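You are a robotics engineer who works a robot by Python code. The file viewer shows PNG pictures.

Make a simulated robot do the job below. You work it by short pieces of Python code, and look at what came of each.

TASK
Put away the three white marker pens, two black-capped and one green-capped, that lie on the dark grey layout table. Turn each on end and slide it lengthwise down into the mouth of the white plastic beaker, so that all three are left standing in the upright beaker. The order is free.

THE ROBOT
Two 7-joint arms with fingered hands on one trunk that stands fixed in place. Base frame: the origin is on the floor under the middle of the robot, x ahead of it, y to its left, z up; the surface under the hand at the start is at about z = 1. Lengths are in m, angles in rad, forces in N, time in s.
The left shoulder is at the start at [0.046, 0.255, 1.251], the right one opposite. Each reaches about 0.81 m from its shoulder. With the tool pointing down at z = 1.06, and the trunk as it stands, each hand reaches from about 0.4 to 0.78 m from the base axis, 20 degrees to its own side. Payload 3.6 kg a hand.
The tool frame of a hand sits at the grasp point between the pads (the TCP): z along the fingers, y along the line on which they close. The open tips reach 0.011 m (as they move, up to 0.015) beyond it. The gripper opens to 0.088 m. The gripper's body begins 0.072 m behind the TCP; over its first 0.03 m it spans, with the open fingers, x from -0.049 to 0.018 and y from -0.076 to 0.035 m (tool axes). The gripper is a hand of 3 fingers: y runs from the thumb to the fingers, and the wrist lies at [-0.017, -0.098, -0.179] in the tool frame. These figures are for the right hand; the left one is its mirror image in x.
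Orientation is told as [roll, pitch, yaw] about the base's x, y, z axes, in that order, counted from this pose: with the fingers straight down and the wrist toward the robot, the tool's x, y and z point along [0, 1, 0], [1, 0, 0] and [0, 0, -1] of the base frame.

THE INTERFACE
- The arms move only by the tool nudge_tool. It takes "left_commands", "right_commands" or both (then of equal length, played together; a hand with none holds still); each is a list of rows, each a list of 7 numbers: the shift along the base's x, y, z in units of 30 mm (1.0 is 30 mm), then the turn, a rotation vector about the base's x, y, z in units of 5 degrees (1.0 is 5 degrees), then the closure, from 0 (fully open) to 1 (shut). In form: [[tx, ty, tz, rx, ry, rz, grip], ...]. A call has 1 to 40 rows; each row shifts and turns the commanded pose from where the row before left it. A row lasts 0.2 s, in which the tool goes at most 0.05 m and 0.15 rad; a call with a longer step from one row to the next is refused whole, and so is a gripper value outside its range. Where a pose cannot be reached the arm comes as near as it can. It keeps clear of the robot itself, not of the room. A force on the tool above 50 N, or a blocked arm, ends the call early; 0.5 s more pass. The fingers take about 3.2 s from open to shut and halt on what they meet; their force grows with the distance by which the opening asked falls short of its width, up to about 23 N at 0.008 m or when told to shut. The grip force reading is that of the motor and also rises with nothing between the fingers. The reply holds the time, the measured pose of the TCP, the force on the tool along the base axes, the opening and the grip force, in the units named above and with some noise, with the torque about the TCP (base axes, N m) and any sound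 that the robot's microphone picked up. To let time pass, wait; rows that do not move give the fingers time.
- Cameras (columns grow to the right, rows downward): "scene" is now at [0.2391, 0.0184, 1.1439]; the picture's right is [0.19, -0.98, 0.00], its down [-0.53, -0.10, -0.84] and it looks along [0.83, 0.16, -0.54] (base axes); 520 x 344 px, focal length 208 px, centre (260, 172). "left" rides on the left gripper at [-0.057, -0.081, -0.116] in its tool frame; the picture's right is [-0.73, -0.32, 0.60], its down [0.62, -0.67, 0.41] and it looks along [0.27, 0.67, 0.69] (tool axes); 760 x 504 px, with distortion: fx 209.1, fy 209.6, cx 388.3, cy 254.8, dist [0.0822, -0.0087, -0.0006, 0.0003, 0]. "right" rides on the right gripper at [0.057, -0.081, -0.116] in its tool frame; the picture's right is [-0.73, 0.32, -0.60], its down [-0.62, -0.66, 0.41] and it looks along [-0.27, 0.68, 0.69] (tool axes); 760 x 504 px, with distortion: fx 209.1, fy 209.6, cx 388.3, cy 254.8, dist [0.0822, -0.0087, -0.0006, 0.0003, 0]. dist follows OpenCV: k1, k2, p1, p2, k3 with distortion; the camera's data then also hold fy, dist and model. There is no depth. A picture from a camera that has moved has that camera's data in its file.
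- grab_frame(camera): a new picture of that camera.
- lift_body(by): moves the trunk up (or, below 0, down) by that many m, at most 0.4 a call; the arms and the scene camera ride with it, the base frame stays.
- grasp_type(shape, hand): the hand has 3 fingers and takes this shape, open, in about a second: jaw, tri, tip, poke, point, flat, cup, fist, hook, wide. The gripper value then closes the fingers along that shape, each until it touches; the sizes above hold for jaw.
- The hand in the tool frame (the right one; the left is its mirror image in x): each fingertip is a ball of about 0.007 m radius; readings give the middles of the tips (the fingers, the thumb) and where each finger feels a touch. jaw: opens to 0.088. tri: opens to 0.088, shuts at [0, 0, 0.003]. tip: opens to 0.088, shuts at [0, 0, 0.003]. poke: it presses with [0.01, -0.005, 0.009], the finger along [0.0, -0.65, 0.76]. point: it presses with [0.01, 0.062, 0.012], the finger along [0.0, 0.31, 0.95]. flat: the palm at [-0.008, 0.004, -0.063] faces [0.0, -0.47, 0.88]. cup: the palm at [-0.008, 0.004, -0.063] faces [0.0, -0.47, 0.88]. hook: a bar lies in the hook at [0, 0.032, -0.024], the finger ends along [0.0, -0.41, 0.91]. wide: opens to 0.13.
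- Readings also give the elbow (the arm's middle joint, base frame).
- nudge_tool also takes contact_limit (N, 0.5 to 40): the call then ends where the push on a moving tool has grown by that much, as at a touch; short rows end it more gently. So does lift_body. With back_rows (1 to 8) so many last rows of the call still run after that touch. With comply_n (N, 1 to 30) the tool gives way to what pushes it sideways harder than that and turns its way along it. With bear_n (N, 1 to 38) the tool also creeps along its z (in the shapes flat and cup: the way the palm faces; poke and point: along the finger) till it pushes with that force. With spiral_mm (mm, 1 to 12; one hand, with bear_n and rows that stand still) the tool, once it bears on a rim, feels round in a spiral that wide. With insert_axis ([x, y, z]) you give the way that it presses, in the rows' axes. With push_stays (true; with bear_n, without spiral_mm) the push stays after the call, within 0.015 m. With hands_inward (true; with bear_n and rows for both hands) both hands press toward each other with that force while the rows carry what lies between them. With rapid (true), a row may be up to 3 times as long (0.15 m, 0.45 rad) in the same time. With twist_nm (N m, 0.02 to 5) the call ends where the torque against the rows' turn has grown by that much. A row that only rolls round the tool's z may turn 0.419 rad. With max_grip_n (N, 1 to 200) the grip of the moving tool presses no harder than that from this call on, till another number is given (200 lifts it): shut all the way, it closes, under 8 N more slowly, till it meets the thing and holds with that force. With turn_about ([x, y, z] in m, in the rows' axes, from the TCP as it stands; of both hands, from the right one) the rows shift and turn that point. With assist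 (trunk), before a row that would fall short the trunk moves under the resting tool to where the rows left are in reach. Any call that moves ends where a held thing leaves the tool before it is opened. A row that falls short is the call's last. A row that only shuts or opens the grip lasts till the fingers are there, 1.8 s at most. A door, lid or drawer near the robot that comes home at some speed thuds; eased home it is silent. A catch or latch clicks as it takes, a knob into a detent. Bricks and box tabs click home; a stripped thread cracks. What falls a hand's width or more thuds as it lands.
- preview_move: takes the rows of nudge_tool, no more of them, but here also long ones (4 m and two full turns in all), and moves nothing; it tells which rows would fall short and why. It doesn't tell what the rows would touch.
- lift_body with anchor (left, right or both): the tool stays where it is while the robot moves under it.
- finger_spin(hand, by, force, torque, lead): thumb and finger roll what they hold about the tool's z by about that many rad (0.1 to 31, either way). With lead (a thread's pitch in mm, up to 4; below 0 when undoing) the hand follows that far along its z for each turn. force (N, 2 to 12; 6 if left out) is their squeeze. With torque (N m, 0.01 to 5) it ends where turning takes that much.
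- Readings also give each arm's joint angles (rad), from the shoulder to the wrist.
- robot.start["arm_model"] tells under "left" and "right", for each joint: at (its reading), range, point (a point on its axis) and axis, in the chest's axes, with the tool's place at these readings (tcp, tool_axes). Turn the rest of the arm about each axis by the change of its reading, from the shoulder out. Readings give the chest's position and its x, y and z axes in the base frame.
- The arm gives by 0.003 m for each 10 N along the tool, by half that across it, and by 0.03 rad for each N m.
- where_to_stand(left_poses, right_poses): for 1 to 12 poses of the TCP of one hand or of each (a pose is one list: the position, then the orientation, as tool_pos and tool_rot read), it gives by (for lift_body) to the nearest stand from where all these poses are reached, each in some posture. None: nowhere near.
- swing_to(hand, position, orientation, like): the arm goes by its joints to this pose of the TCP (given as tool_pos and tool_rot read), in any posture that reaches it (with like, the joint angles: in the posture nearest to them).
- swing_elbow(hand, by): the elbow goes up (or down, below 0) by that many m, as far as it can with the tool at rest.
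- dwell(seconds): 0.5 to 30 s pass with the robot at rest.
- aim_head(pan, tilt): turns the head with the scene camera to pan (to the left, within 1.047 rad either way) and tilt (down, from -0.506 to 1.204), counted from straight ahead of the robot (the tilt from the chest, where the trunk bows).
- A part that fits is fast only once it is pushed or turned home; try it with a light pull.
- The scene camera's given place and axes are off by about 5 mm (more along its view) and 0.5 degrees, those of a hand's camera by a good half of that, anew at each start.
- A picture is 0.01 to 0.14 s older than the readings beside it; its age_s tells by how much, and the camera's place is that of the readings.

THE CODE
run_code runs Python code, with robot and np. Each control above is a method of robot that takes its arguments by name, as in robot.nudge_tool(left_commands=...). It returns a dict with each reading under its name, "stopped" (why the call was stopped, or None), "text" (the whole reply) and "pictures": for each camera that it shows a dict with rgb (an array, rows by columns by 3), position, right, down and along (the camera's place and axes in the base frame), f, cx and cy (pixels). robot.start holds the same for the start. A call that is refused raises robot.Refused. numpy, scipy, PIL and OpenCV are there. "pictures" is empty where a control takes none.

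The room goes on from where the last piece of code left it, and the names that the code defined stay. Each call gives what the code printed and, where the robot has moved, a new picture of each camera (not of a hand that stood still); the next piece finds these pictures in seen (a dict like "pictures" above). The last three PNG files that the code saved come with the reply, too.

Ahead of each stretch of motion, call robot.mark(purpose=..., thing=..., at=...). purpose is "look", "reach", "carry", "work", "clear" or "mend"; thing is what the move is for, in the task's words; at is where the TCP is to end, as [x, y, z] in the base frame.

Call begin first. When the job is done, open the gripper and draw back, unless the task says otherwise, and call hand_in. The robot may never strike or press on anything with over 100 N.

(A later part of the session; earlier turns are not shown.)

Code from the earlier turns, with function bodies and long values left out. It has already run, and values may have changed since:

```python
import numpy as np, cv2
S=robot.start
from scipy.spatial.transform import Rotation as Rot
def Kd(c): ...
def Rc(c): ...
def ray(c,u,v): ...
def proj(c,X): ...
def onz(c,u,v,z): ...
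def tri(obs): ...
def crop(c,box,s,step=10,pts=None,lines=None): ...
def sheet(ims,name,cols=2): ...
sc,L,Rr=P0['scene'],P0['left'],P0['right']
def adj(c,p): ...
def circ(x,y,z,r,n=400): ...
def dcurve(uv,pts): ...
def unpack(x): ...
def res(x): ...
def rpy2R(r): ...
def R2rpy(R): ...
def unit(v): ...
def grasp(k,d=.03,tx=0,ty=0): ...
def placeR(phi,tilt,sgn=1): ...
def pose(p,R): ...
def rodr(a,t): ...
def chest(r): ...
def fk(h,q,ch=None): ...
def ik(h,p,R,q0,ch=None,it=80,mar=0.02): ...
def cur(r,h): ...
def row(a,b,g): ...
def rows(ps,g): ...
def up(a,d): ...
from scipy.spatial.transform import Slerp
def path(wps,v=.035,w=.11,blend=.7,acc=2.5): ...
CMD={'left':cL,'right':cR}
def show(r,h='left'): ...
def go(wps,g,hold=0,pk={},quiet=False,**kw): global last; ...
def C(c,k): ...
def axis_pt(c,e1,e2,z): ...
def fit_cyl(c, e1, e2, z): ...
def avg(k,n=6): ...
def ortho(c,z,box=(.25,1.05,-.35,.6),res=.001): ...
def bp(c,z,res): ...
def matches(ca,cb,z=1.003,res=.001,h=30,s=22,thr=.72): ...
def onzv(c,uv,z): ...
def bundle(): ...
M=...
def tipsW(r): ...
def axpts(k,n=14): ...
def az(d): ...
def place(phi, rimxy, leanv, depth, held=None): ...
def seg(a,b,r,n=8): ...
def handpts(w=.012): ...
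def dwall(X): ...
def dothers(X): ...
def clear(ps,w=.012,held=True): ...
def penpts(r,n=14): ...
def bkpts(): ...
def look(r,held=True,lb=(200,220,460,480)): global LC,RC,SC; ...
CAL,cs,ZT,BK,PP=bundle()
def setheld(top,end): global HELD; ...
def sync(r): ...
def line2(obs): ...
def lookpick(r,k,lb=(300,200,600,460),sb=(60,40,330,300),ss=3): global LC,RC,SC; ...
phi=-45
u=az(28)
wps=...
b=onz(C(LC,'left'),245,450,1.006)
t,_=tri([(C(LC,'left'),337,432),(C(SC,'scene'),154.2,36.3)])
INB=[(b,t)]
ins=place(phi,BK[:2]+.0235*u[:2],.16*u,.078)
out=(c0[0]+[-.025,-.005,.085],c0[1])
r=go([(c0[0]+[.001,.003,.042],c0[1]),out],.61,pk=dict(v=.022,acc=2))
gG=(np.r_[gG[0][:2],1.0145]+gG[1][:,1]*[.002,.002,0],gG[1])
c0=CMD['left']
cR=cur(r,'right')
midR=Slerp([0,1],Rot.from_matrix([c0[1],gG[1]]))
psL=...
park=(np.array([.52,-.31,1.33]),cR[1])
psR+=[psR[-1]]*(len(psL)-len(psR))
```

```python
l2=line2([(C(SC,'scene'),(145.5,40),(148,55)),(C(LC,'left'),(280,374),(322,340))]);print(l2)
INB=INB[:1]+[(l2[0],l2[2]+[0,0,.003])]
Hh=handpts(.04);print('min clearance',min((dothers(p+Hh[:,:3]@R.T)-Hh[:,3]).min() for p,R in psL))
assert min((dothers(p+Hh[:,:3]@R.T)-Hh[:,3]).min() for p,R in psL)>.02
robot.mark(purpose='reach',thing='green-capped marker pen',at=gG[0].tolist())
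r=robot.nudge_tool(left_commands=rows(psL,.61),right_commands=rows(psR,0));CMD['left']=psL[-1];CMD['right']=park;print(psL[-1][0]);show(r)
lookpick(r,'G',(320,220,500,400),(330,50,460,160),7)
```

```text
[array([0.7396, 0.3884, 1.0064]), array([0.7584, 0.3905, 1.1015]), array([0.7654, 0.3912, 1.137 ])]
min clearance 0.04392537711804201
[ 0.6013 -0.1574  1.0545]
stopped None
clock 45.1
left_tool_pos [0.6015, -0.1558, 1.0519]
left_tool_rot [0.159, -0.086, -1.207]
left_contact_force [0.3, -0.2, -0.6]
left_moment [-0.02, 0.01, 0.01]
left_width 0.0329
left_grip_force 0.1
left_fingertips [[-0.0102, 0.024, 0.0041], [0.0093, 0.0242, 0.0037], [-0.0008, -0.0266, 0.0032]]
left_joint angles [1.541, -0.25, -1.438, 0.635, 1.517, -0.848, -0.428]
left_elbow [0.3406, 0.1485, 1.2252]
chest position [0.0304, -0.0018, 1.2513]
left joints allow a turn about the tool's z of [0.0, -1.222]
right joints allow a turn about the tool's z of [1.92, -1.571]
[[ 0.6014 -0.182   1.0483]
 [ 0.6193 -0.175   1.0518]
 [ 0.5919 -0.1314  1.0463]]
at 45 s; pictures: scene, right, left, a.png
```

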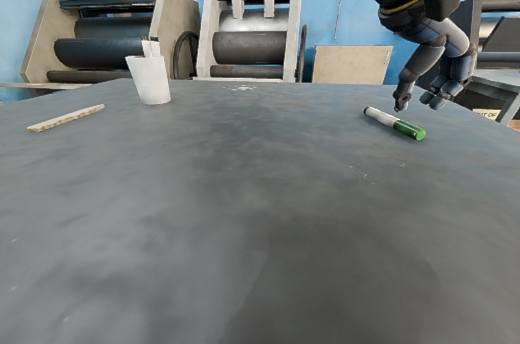

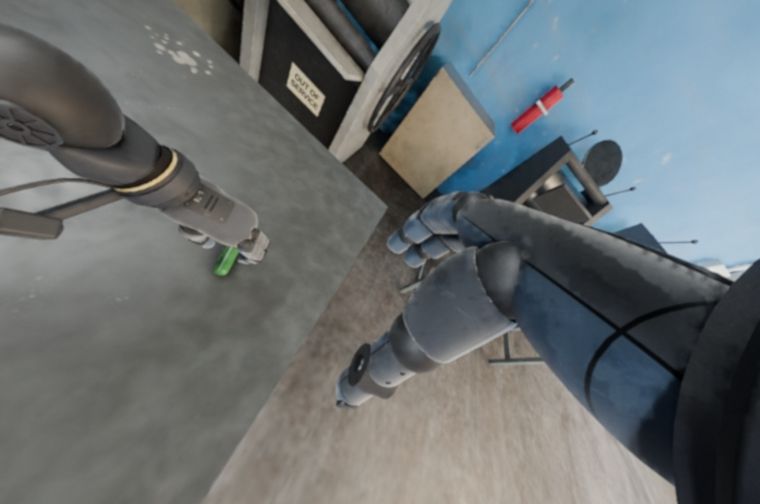

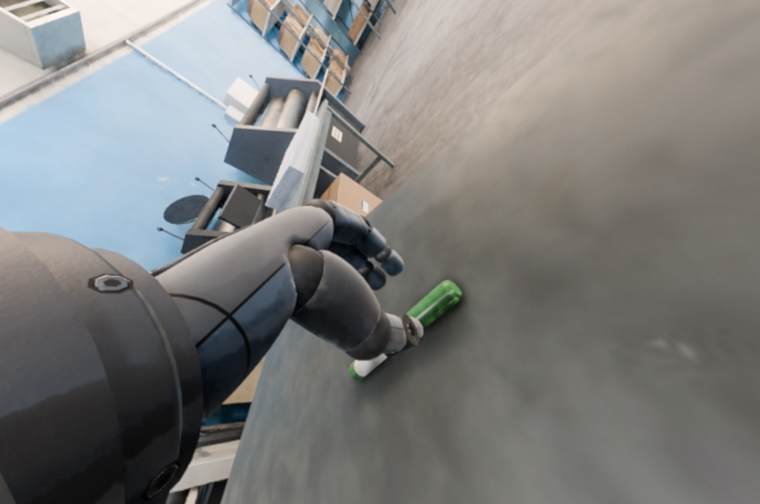

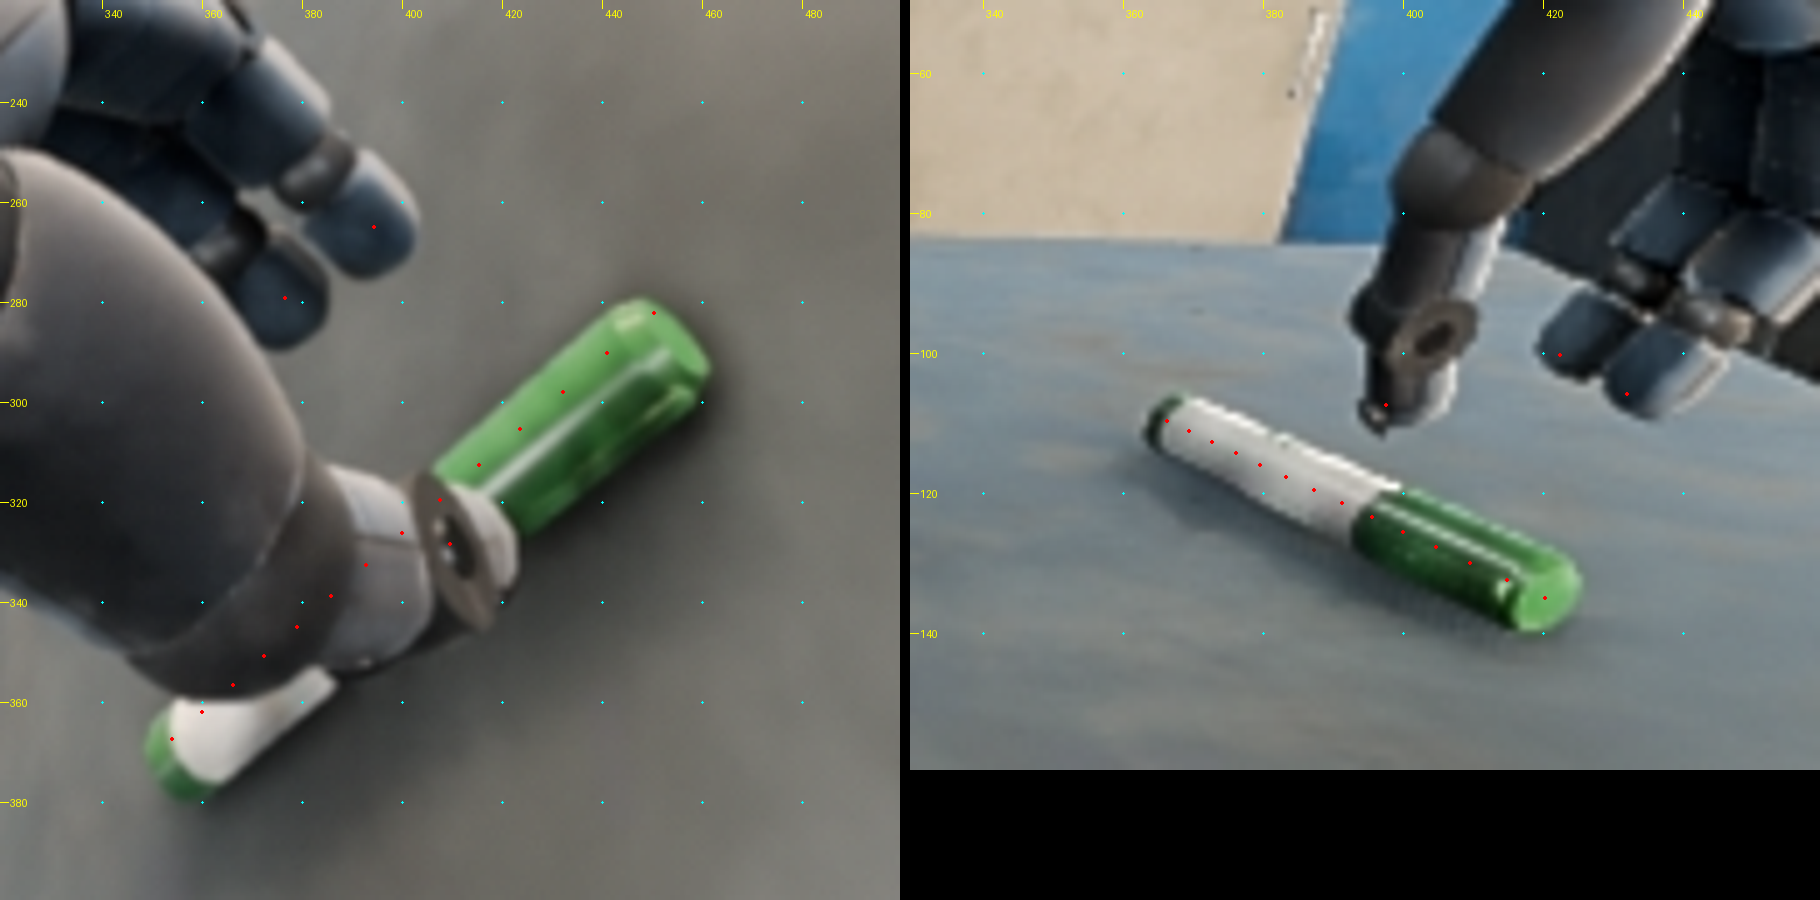

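```python
LC=avg('left',8);SC=avg('scene',8);RC=avg('right',8)
l,s_,rr=C(LC,'left'),C(SC,'scene'),C(RC,'right')
sheet([crop(l,(395,265,475,340),10),crop(s_,(385,110,432,148),16),crop(rr,(170,215,280,290),7,10,np.r_[axpts('G'),tipsW(r)])],'a.png')
print(tri([(l,454.5,286.5),(s_,419.8,134.8)]),tri([(l,356,372),(s_,366,110)]))
for z in (1.008,1.0104): print(onz(l,454.5,286.5,z),onz(l,356,372,z))
```

```text
(array([ 0.5726, -0.1655,  1.0121]), [0.0013, 0.0013]) (array([ 0.6945, -0.1168,  1.0124]), [0.0012, 0.0012])
[ 0.5751 -0.1662  1.008 ] [ 0.7017 -0.1164  1.008 ]
[ 0.5738 -0.165   1.0104] [ 0.6984 -0.1161  1.0104]
at 45 s; pictures: a.png
```

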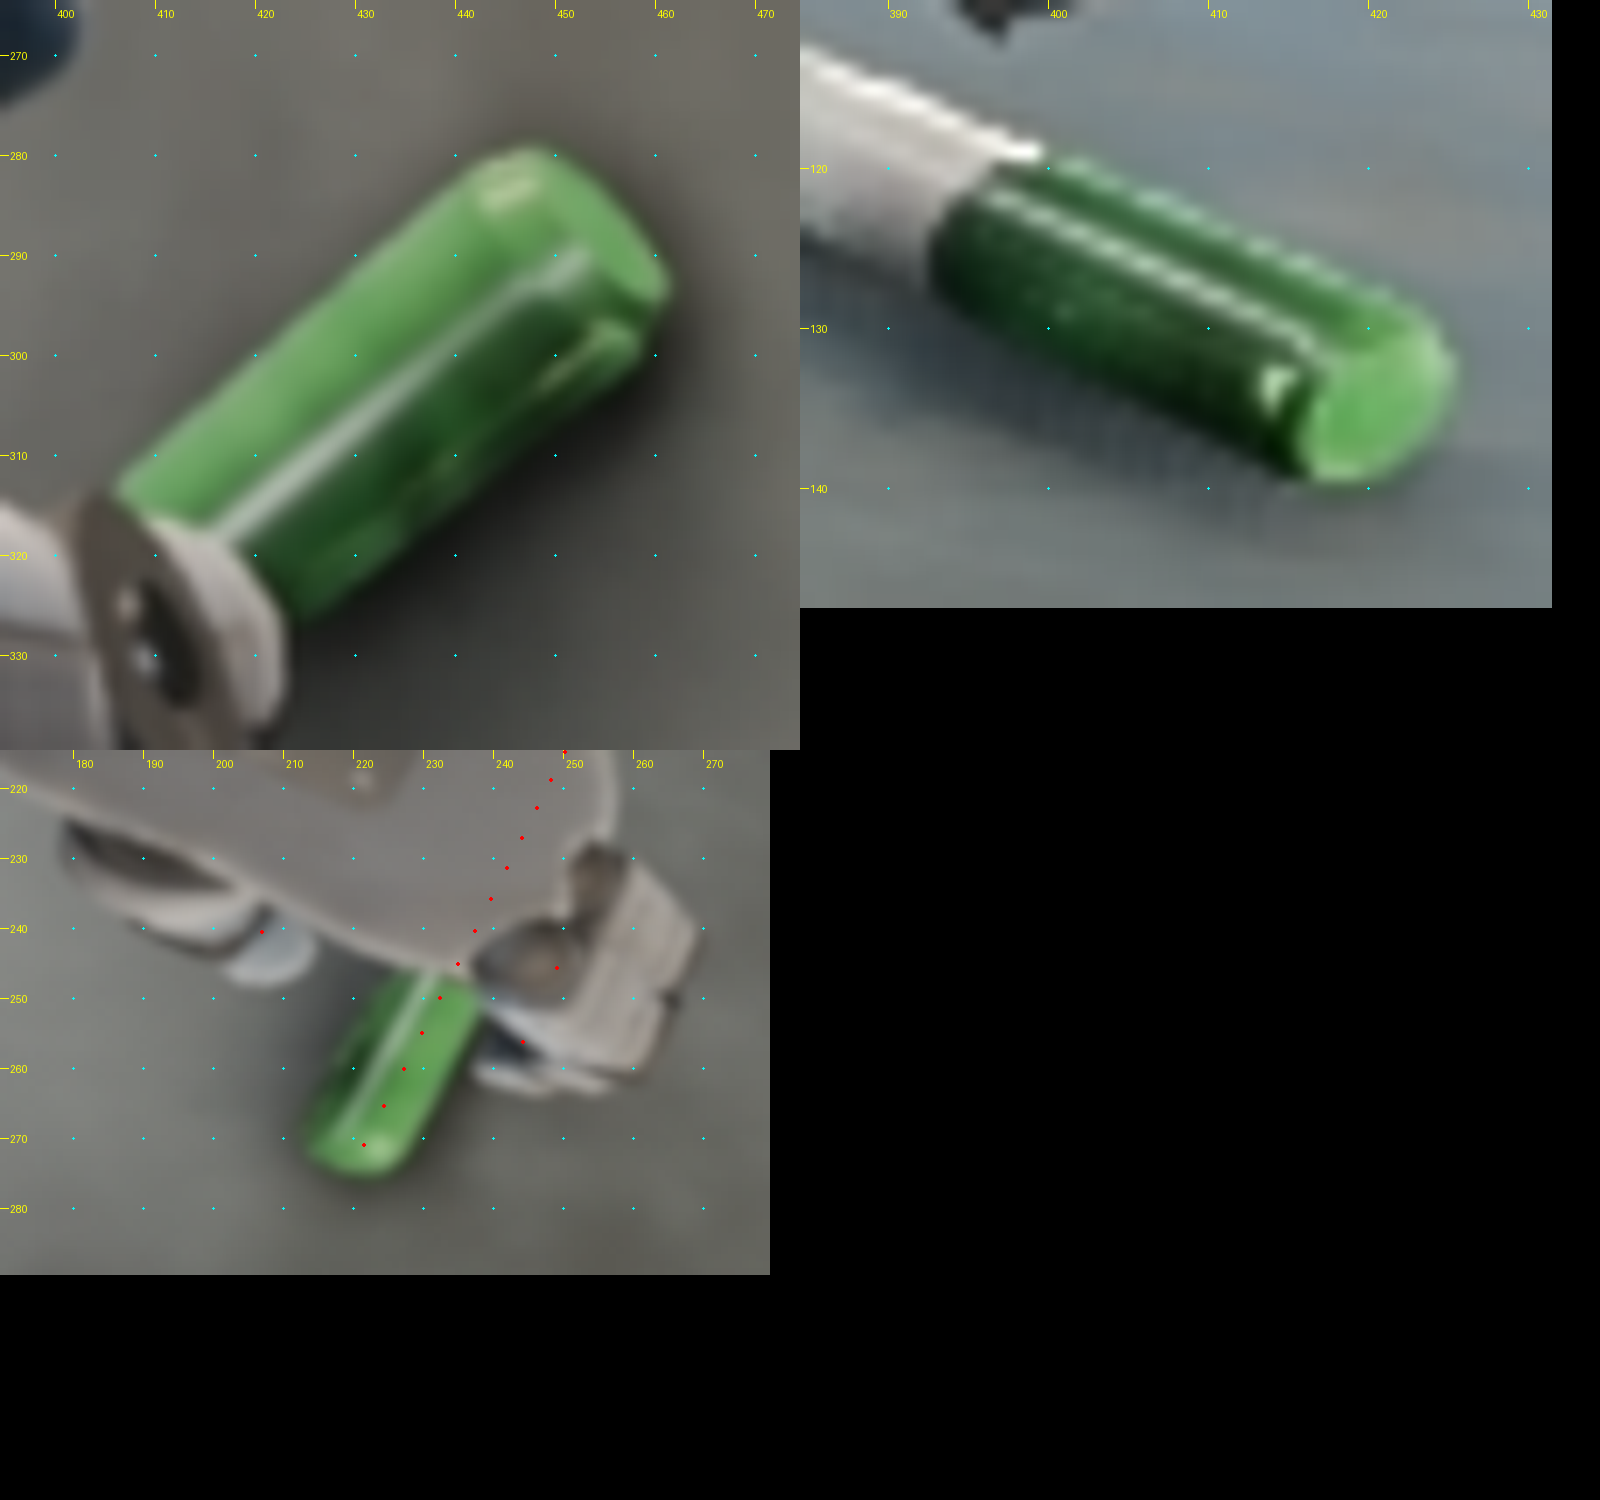

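```python
M['G']=(np.array([.574,-.166]),np.array([.700,-.1168]))
gG=grasp('G',.028,-3.5,9);gG=(np.r_[gG[0][:2],1.0142]+gG[1][:,1]*[.001,.001,0],gG[1])
CMD['left']=((np.array(r['left_tool_pos'])*2+CMD['left'][0])/3,cur(r,'left')[1])
robot.mark(purpose='reach',thing='green-capped marker pen',at=gG[0].tolist())
r=go([gG],.61,pk=dict(v=.013,acc=2))
if not r['stopped'] and abs(r['left_tool_pos'][2]-1.0137)<.002 and np.linalg.norm(r['left_contact_force'])<4:
    c=robot.grab_frame(camera='left')['pictures']['left'];uv=proj(C(c,'left'),axpts('G')[1])[0].round().astype(int);col=c['rgb'][uv[1]-3:uv[1]+4,uv[0]-3:uv[0]+4].reshape(-1,3).mean(0);print(col)
    if col[1]>col[2]+12:
        r=robot.nudge_tool(left_commands=[[0,0,0,0,0,0,1]],max_grip_n=10);show(r)
lookpick(r,'G',(290,220,470,400),(330,50,460,160),7)
```

```text
rows 5 aim [ 0.6004 -0.1567  1.0142] [ 0.1574 -0.0603 -1.2081]
stopped None
clock 46.4
left_tool_pos [0.5999, -0.1553, 1.0135]
left_tool_rot [0.16, -0.066, -1.21]
left_contact_force [0.1, 0.2, 1.9]
left_moment [0.04, -0.02, 0.01]
left_width 0.0328
left_grip_force 0.0
left_fingertips [[-0.0102, 0.024, 0.0041], [0.0093, 0.0242, 0.0037], [-0.0001, -0.0255, 0.0029]]
left_joint angles [1.475, -0.276, -1.445, 0.581, 1.492, -0.817, -0.471]
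left_elbow [0.3364, 0.1421, 1.2051]
chest position [0.0303, -0.0019, 1.2514]
left_touch [None, None, [-0.0038, -0.0292, 0.0125]]
left joints allow a turn about the tool's z of [0.0, 0.0]
[ 83.    110.551  80.449]
stopped None
clock 47.8
left_tool_pos [0.5998, -0.1553, 1.013]
left_tool_rot [0.16, -0.06, -1.213]
left_contact_force [-0.4, 0.6, 0.3]
left_moment [-0.01, 0.02, 0.0]
left_width 0.0151
left_grip_force 9.8
left_fingertips [[-0.0108, 0.0142, 0.0033], [0.0104, 0.0143, 0.0036], [0.0, -0.0168, 0.0017]]
left_joint angles [1.477, -0.279, -1.445, 0.574, 1.494, -0.82, -0.475]
left_elbow [0.3348, 0.1423, 1.2067]
chest position [0.0303, -0.002, 1.2513]
left_mean force [0.2, 0.13, 1.74]
left_touch [[-0.0097, 0.0095, 0.0022], [0.0088, 0.0094, 0.0048], [0.0005, -0.0118, 0.0032]]
right_mean force [-0.07, 0.0, 0.23]
left joints allow a turn about the tool's z of [0.0, 0.0]
[[ 0.5954 -0.1724  1.0089]
 [ 0.615  -0.165   1.012 ]
 [ 0.5942 -0.1396  1.0103]]
at 48 s; pictures: scene, left, a.png
```

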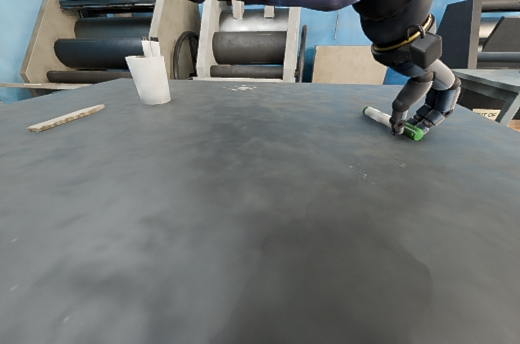

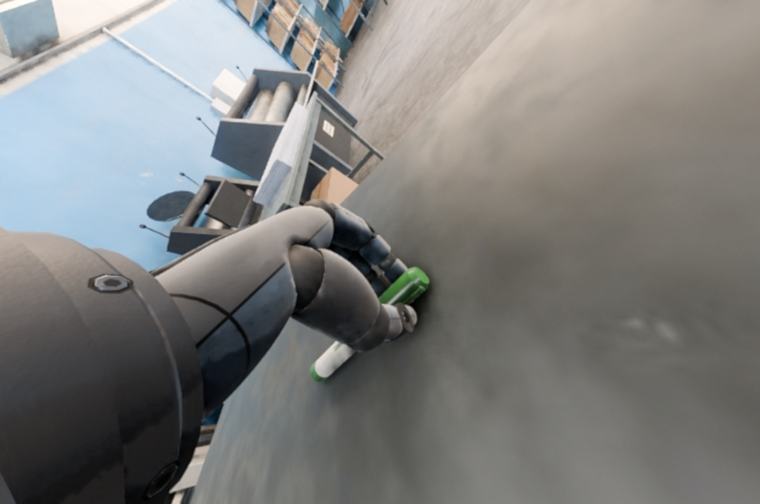

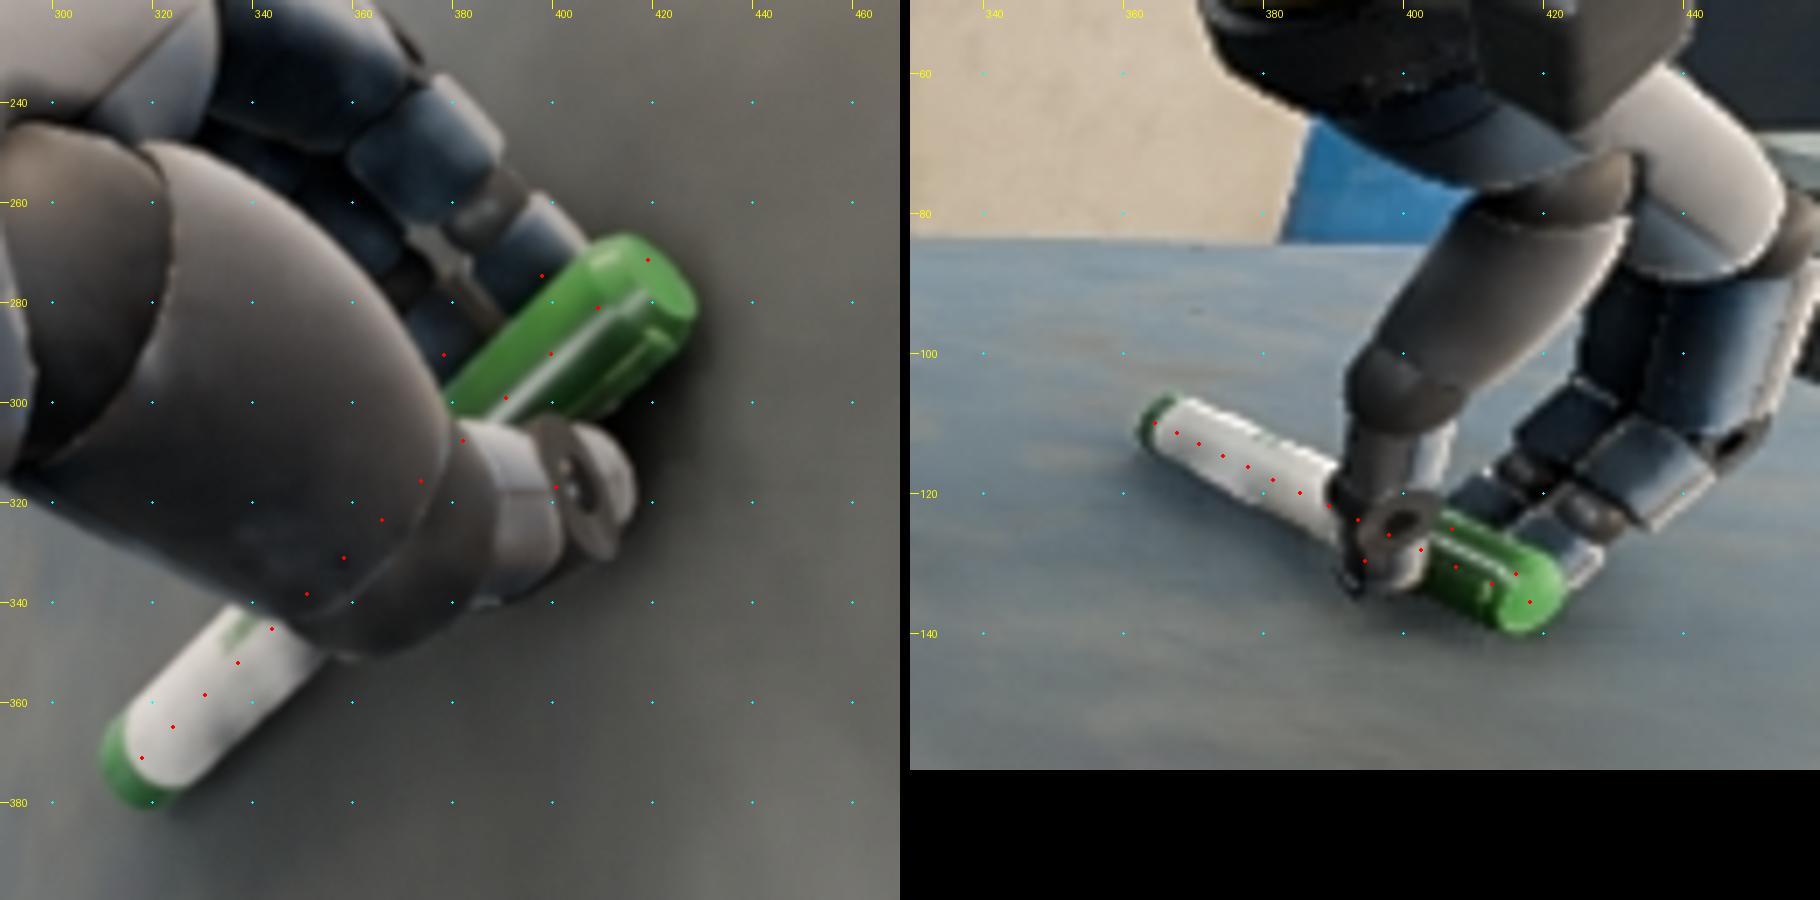

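```python
setheld([-.027,-.001,-.001],[.104,-.004,.0198])
INB[1]=(np.array([.7415,.3884,1.006]),np.array([.768,.3925,1.14]))
phi=-48;u=az(168)
hov=place(phi,BK[:2]+.019*u[:2],.115*u,-.03);ins=place(phi,BK[:2]+.0235*u[:2],.115*u,.076)
c0=CMD['left'];midR=Slerp([0,1],Rot.from_matrix([c0[1],hov[1]]))
wps=[(c0[0]+[-.002,.006,.05],c0[1]),(np.array([.62,.14,1.19]),midR(.5).as_matrix()),(hov[0]+[-.035,-.045,.026],midR(.92).as_matrix()),hov]
ps=path([c0]+wps);clear(ps+[ins]);clear([ins],.035,False)
print(robot.preview_move(left_commands=rows(ps+[ins],1))['text'],ins[0]+ins[1]@[.017,-.098,-.179])
```

```text
{'p': array([ 0.    , -0.0016,  0.0033]), 'a': array([ 0.9874, -0.0226,  0.1568]), 'lo': np.float64(0.10532972424436224), 'hi': np.float64(-0.027345216871132505)}
[ 0.6004 -0.1567  1.0142] hand: wall 0.404 table -0.000 pens 0.402 | pen: wall 0.454 pens 0.462 [ 0.698  -0.1157  1.0107]
[ 0.6002 -0.1557  1.0208] hand: wall 0.405 table 0.006 pens 0.401 | pen: wall 0.452 pens 0.460 [ 0.6978 -0.1146  1.0173]
[ 0.5996 -0.1519  1.04  ] hand: wall 0.405 table 0.025 pens 0.400 | pen: wall 0.447 pens 0.453 [ 0.697  -0.1104  1.0361]
[ 0.5996 -0.138   1.0649] hand: wall 0.395 table 0.050 pens 0.388 | pen: wall 0.430 pens 0.434 [ 0.6959 -0.0942  1.0587]
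[ 0.6012 -0.1137  1.08  ] hand: wall 0.369 table 0.064 pens 0.362 | pen: wall 0.401 pens 0.405 [ 0.6948 -0.0654  1.0689]
[ 0.6032 -0.0861  1.0922] hand: wall 0.340 table 0.075 pens 0.333 | pen: wall 0.369 pens 0.372 [ 0.6935 -0.0334  1.075 ]
[ 0.6053 -0.0584  1.1041] hand: wall 0.314 table 0.087 pens 0.306 | pen: wall 0.337 pens 0.341 [ 0.6917 -0.0019  1.0806]
[ 0.6073 -0.0307  1.1161] hand: wall 0.290 table 0.098 pens 0.282 | pen: wall 0.307 pens 0.310 [0.6896 0.0288 1.0859]
[ 0.6094 -0.003   1.1281] hand: wall 0.268 table 0.109 pens 0.261 | pen: wall 0.278 pens 0.281 [0.6872 0.0587 1.0912]
[0.6114 0.0247 1.1401] hand: wall 0.249 table 0.121 pens 0.242 | pen: wall 0.249 pens 0.252 [0.6846 0.0877 1.0964]
[0.6135 0.0524 1.1521] hand: wall 0.230 table 0.133 pens 0.224 | pen: wall 0.222 pens 0.225 [0.6818 0.1158 1.1016]
[0.6156 0.0801 1.1641] hand: wall 0.213 table 0.144 pens 0.206 | pen: wall 0.196 pens 0.199 [0.6788 0.143  1.1069]
[0.6177 0.1078 1.176 ] hand: wall 0.198 table 0.156 pens 0.192 | pen: wall 0.172 pens 0.175 [0.6759 0.1692 1.1123]
[0.6203 0.1347 1.1873] hand: wall 0.186 table 0.167 pens 0.175 | pen: wall 0.149 pens 0.152 [0.6734 0.1939 1.1173]
[0.6245 0.1596 1.1967] hand: wall 0.174 table 0.177 pens 0.156 | pen: wall 0.130 pens 0.132 [0.6726 0.2157 1.1208]
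[0.6295 0.1833 1.2051] hand: wall 0.159 table 0.186 pens 0.140 | pen: wall 0.112 pens 0.115 [0.6727 0.2356 1.1237]
[0.6347 0.2069 1.2133] hand: wall 0.147 table 0.193 pens 0.127 | pen: wall 0.095 pens 0.098 [0.6731 0.2545 1.1268]
[0.6398 0.2305 1.2215] hand: wall 0.139 table 0.195 pens 0.118 | pen: wall 0.081 pens 0.083 [0.6737 0.2727 1.1304]
[0.645  0.2541 1.2297] hand: wall 0.133 table 0.197 pens 0.114 | pen: wall 0.068 pens 0.070 [0.6746 0.2903 1.1347]
[0.6501 0.2776 1.2379] hand: wall 0.131 table 0.199 pens 0.114 | pen: wall 0.057 pens 0.058 [0.6758 0.3073 1.1395]
[0.6553 0.3012 1.2461] hand: wall 0.131 table 0.202 pens 0.111 | pen: wall 0.051 pens 0.049 [0.6774 0.3238 1.145 ]
[0.6609 0.3248 1.2537] hand: wall 0.133 table 0.205 pens 0.109 | pen: wall 0.047 pens 0.043 [0.6798 0.34   1.1506]
[0.6698 0.3487 1.2558] hand: wall 0.131 table 0.203 pens 0.105 | pen: wall 0.042 pens 0.037 [0.6861 0.3562 1.1514]
[0.6855 0.373  1.2472] hand: wall 0.119 table 0.191 pens 0.094 | pen: wall 0.030 pens 0.028 [0.6997 0.373  1.1422]
[0.6967 0.3878 1.2391] hand: wall 0.110 table 0.182 pens 0.088 | pen: wall 0.025 pens 0.026 [0.7098 0.3833 1.1341]
[0.7005 0.3927 1.2363] hand: wall 0.107 table 0.179 pens 0.086 | pen: wall 0.023 pens 0.026 [0.7133 0.3867 1.1313]
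[0.7079 0.3911 1.131 ] hand: wall 0.012 table 0.073 pens 0.027 | pen: wall 0.005 pens 0.006 [0.7207 0.3851 1.026 ]
[0.7079 0.3911 1.131 ] hand: wall 0.012 table 0.073 pens 0.021
every row is in reach
left fingertips at the last pose, as now bent (base frame): [[0.719, 0.397, 1.142], [0.72, 0.4, 1.122], [0.696, 0.379, 1.129]] [0.5153 0.459  1.1168]
at 48 s; pictures: scene
```

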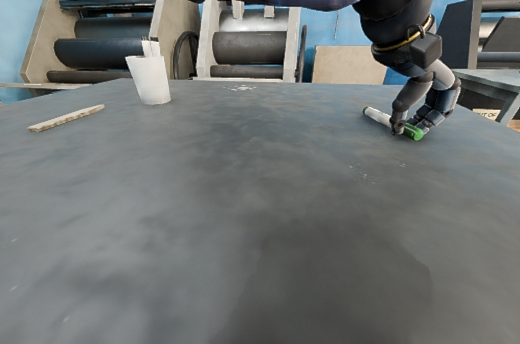

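```python
robot.mark(purpose='carry',thing='green-capped marker pen into the beaker',at=ins[0].tolist())
r=go(wps,1)
look(r)
```

```text
rows 25 aim [0.7005 0.3927 1.2363] [-1.5061 -0.0899  0.7365]
stopped None
clock 53.9
left_tool_pos [0.6979, 0.3942, 1.2351]
left_tool_rot [-1.507, -0.091, 0.735]
left_contact_force [0.5, 0.3, -0.6]
left_moment [0.0, 0.0, -0.01]
left_width 0.0132
left_grip_force 9.9
left_fingertips [[-0.0098, 0.0147, 0.0046], [0.0101, 0.014, 0.0033], [0.0001, -0.0172, 0.0023]]
left_joint angles [1.061, 0.96, -0.742, 1.377, 1.002, -0.251, 1.632]
left_elbow [0.2205, 0.4997, 1.1635]
chest position [0.0296, -0.0002, 1.2509]
left_touch [[-0.0089, 0.0088, 0.0028], [0.0093, 0.0088, 0.0061], [0.0002, -0.0112, 0.0035]]
left joints allow a turn about the tool's z of [1.222, -1.745]
at 54 s; pictures: scene, left, a.png, b.png
```

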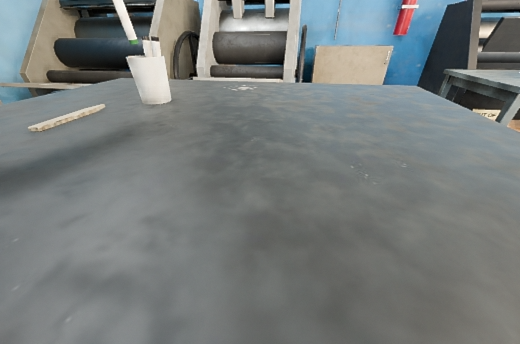

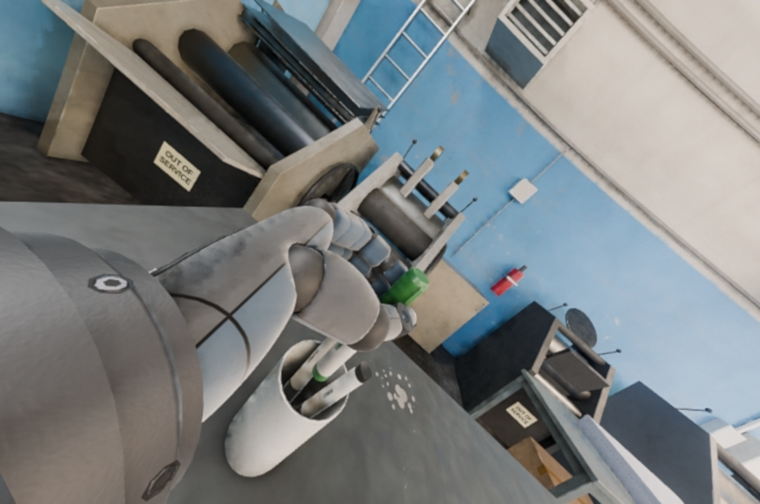

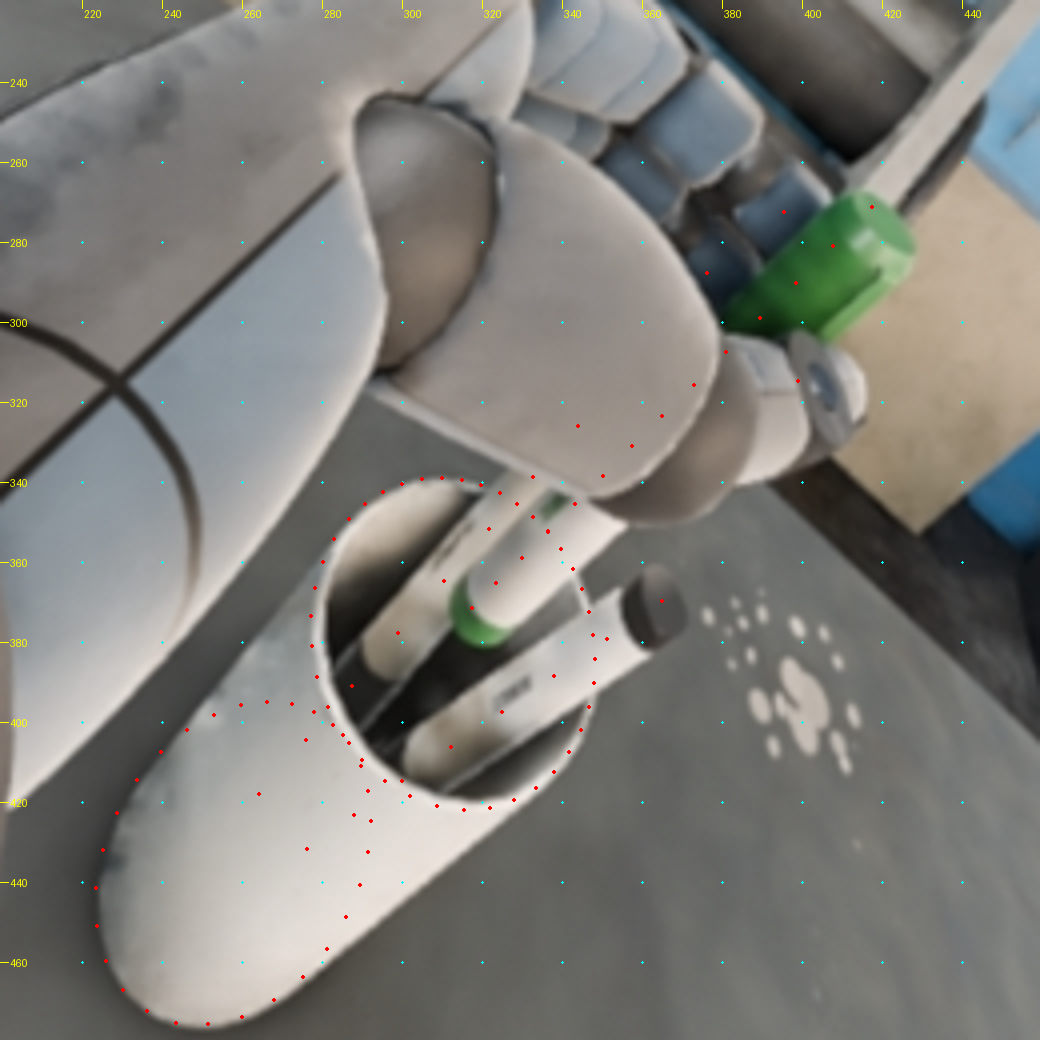

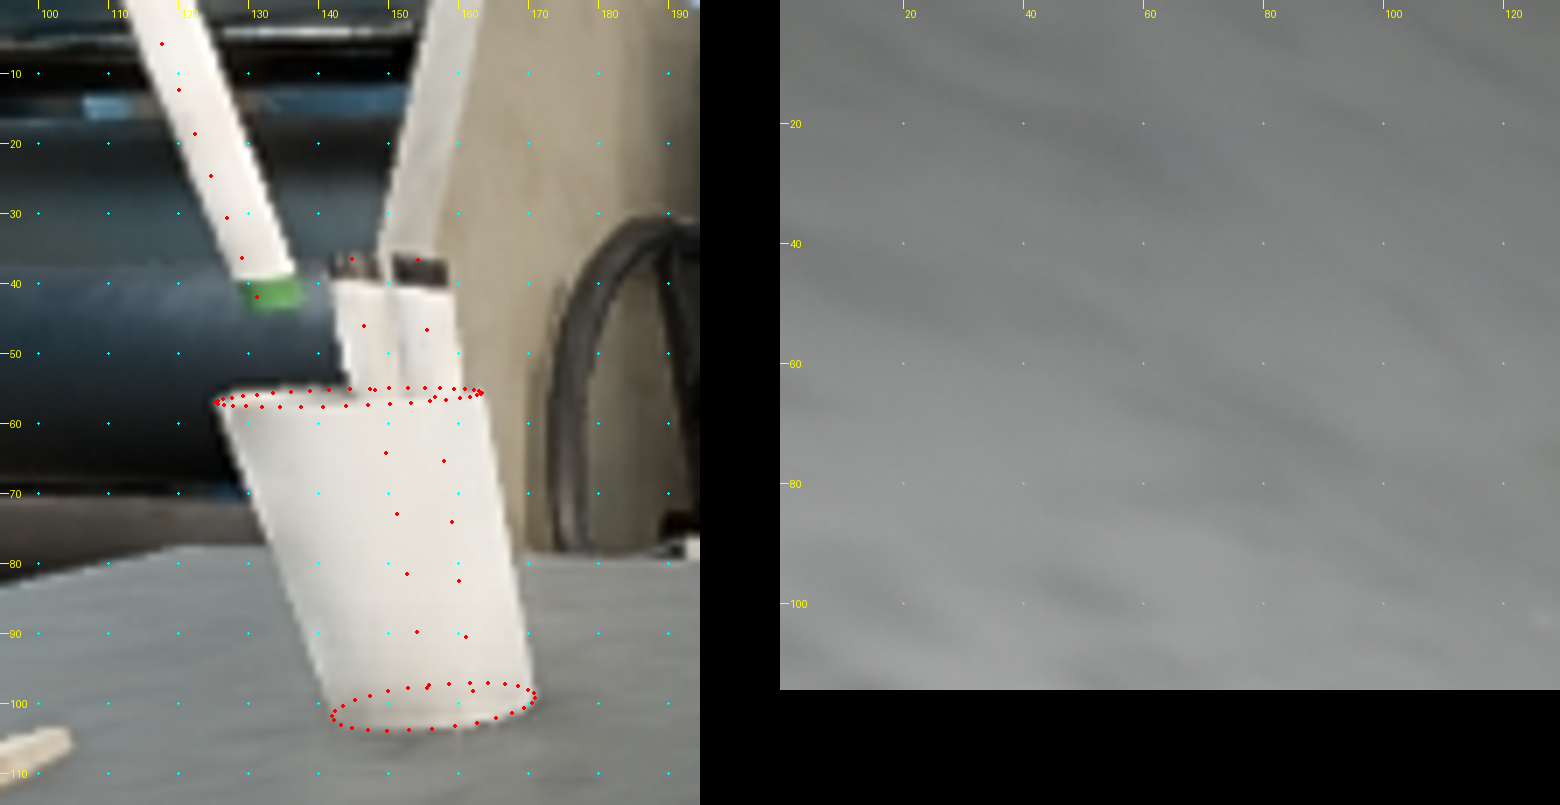

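```python
p,R=cur(r,'left')
e,_=tri([(C(LC,'left'),319.5,373.3),(C(SC,'scene'),133.7,43)]);print(e,_,R.T@(e-p))
setheld([-.027,-.002,0],R.T@(e-p))
ins=place(phi,BK[:2]+.0235*u[:2],.115*u,.081)
clear([cur(r,'left'),ins]);clear([ins],.035,False)
```

```text
[0.7134 0.3851 1.1279] [0.0004, 0.0004] [ 0.1059 -0.0043  0.024 ]
{'p': array([ 0.    , -0.0025,  0.0049]), 'a': array([ 0.984 , -0.0172,  0.1773]), 'lo': np.float64(0.10764389686923145), 'hi': np.float64(-0.027438975027600076)}
[0.6979 0.3942 1.2351] hand: wall 0.108 table 0.177 pens 0.086 | pen: wall 0.021 pens 0.024 [0.7134 0.3851 1.1279]
[0.7078 0.3928 1.1286] hand: wall 0.009 table 0.074 pens 0.027 | pen: wall 0.005 pens 0.005 [0.7213 0.385  1.021 ]
[0.7078 0.3928 1.1286] hand: wall 0.010 table 0.074 pens 0.022
at 54 s; pictures: none, as the robot has not moved
```

```python
CMD['left']=((np.array(r['left_tool_pos'])*2+CMD['left'][0])/3,cur(r,'left')[1])
robot.mark(purpose='carry',thing='green-capped marker pen into the beaker',at=ins[0].tolist())
r=go([ins],1,pk=dict(v=.014,acc=2))
look(r)
```

```text
rows 10 aim [0.7078 0.3928 1.1286] [-1.4853 -0.0844  0.7362]
stopped None
clock 56.1
left_tool_pos [0.7076, 0.3919, 1.1293]
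left_tool_rot [-1.482, -0.087, 0.735]
left_contact_force [0.1, 0.3, 0.1]
left_moment [-0.03, -0.01, 0.01]
left_width 0.0132
left_grip_force 10.3
left_fingertips [[-0.0098, 0.0147, 0.0046], [0.0101, 0.014, 0.0033], [0.0001, -0.0172, 0.0023]]
left_joint angles [0.974, 0.902, -0.878, 1.225, 1.021, -0.009, 1.581]
left_elbow [0.2223, 0.485, 1.1371]
chest position [0.0295, -0.0002, 1.2514]
left_touch [[-0.0091, 0.0088, 0.0026], [0.0089, 0.0087, 0.0055], [-0.0002, -0.011, 0.0034]]
left joints allow a turn about the tool's z of [0.873, -1.745]
at 56 s; pictures: scene, left, a.png, b.png
```

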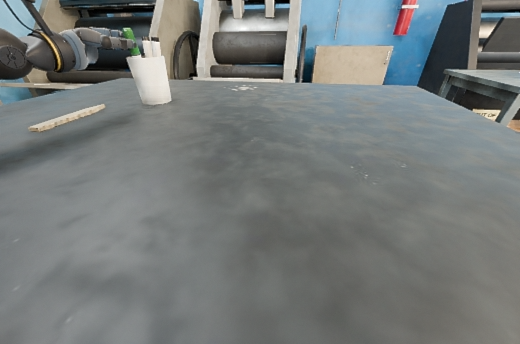

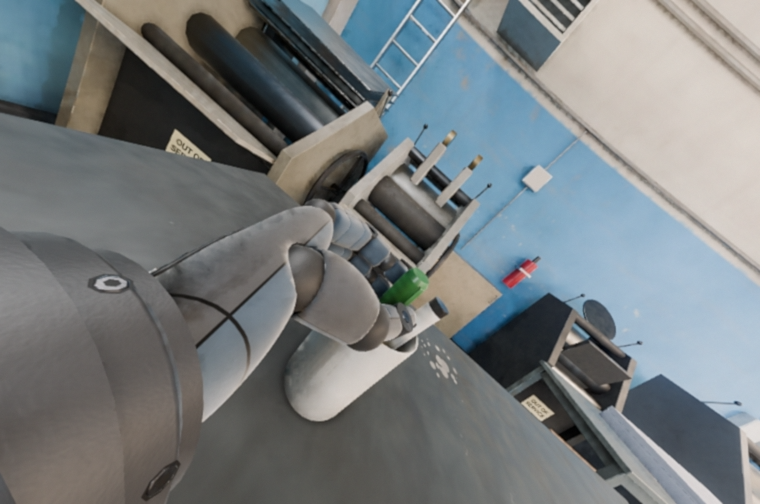

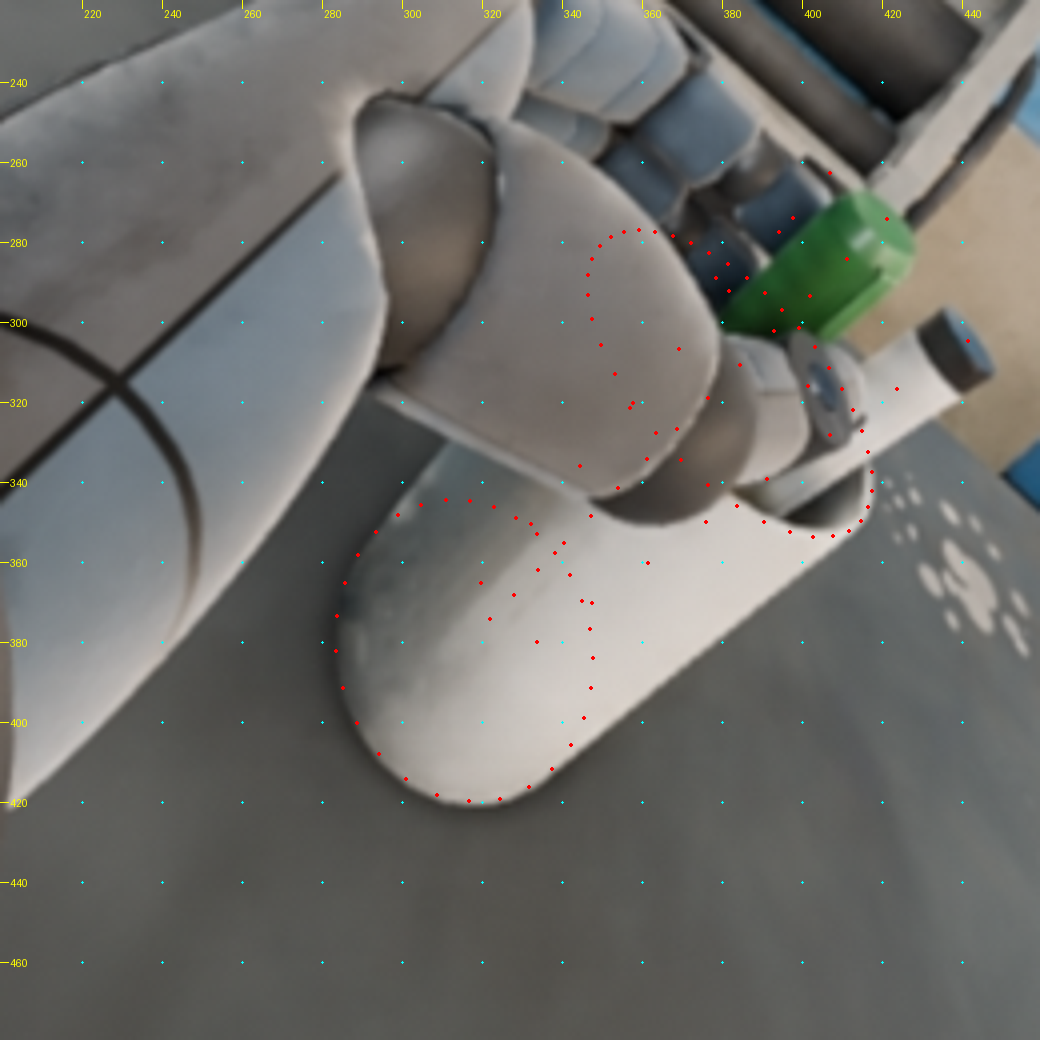

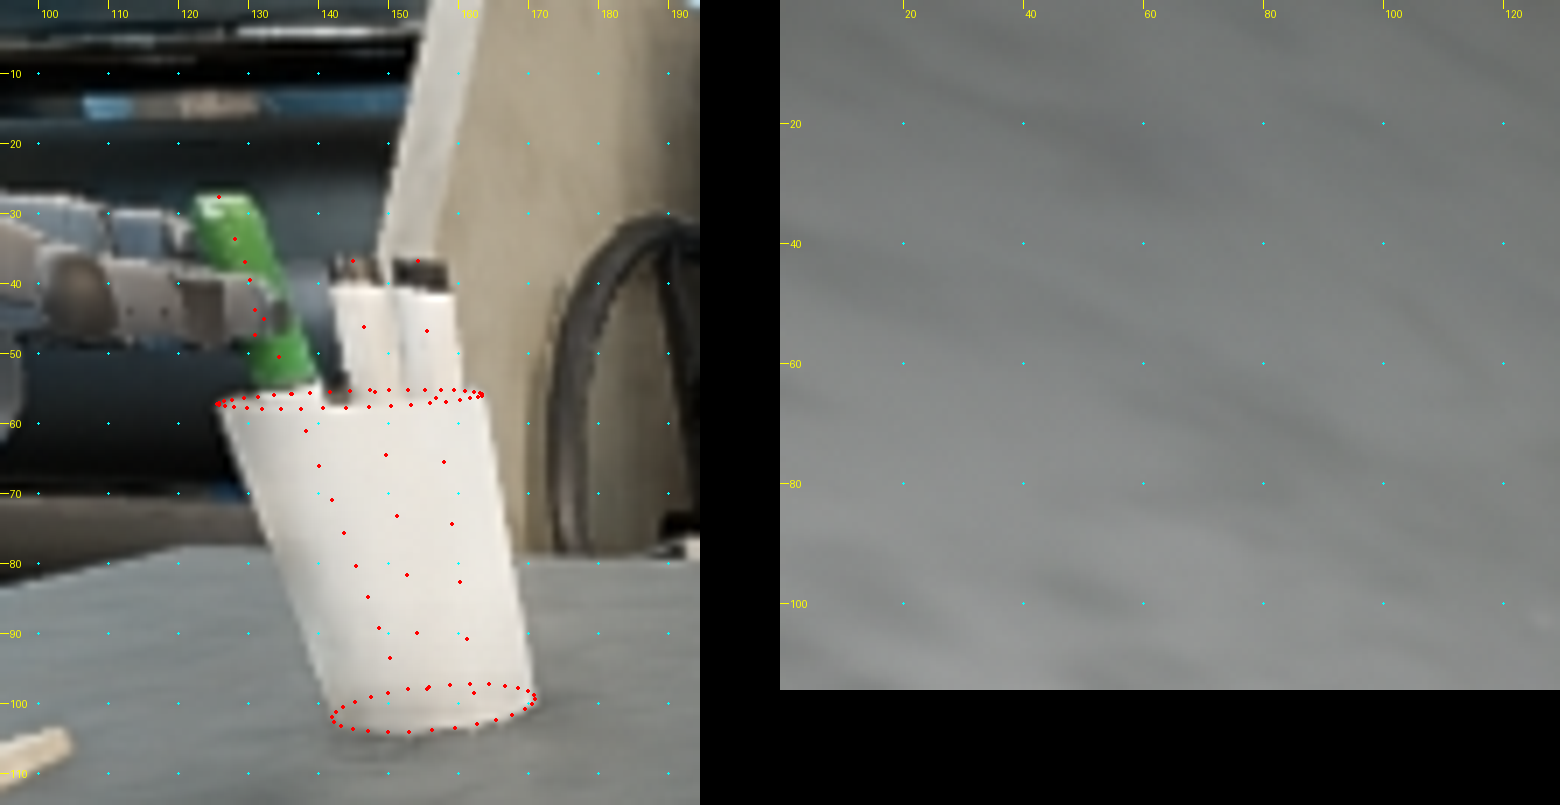

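```python
c0=CMD['left'];out=(c0[0]+[-.085,.005,.15],c0[1])
robot.mark(purpose='clear',thing='green-capped marker pen in the beaker',at=out[0].tolist())
r=robot.nudge_tool(left_commands=[[0,0,0,0,0,0,.55]]);print(r['stopped'],r['left_width'],r.get('left_touch'),[k for k in r if k not in S])
r=go([(c0[0]+[-.008,.004,.045],c0[1]),out],lambda n:np.maximum(0,.55-np.arange(1,n+1)*.065),pk=dict(v=.022,acc=2))
LC,SC=avg('left',4),avg('scene',4)
sheet([crop(C(LC,'left'),(240,290,410,440),5,20,bkpts()),crop(C(SC,'scene'),(100,20,195,115),8,10,bkpts())],'a.png')
sheet([crop(sc,(10,20,200,145),4,20),crop(SC,(10,20,200,145),4,20)],'b.png')
```

```text
None 0.0388 None ['left_mean force', 'right_mean force', "left joints allow a turn about the tool's z of"]
rows 11 aim [0.6228 0.3978 1.2786] [-1.4853 -0.0844  0.7362]
stopped None
clock 59.9
left_tool_pos [0.6232, 0.3977, 1.2783]
left_tool_rot [-1.482, -0.087, 0.735]
left_contact_force [0.2, -0.7, -0.1]
left_moment [0.0, 0.01, 0.0]
left_width 0.0877
left_grip_force 0.1
left_fingertips [[-0.0103, 0.0516, 0.0037], [0.01, 0.0514, 0.002], [-0.0001, -0.0516, 0.0018]]
left_joint angles [0.869, 1.15, -0.492, 1.724, 0.874, -0.436, 1.859]
left_elbow [0.1636, 0.5334, 1.169]
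chest position [0.0293, -0.0001, 1.2506]
left joints allow a turn about the tool's z of [2.094, -2.443]
at 60 s; pictures: scene, left, a.png, b.png
```

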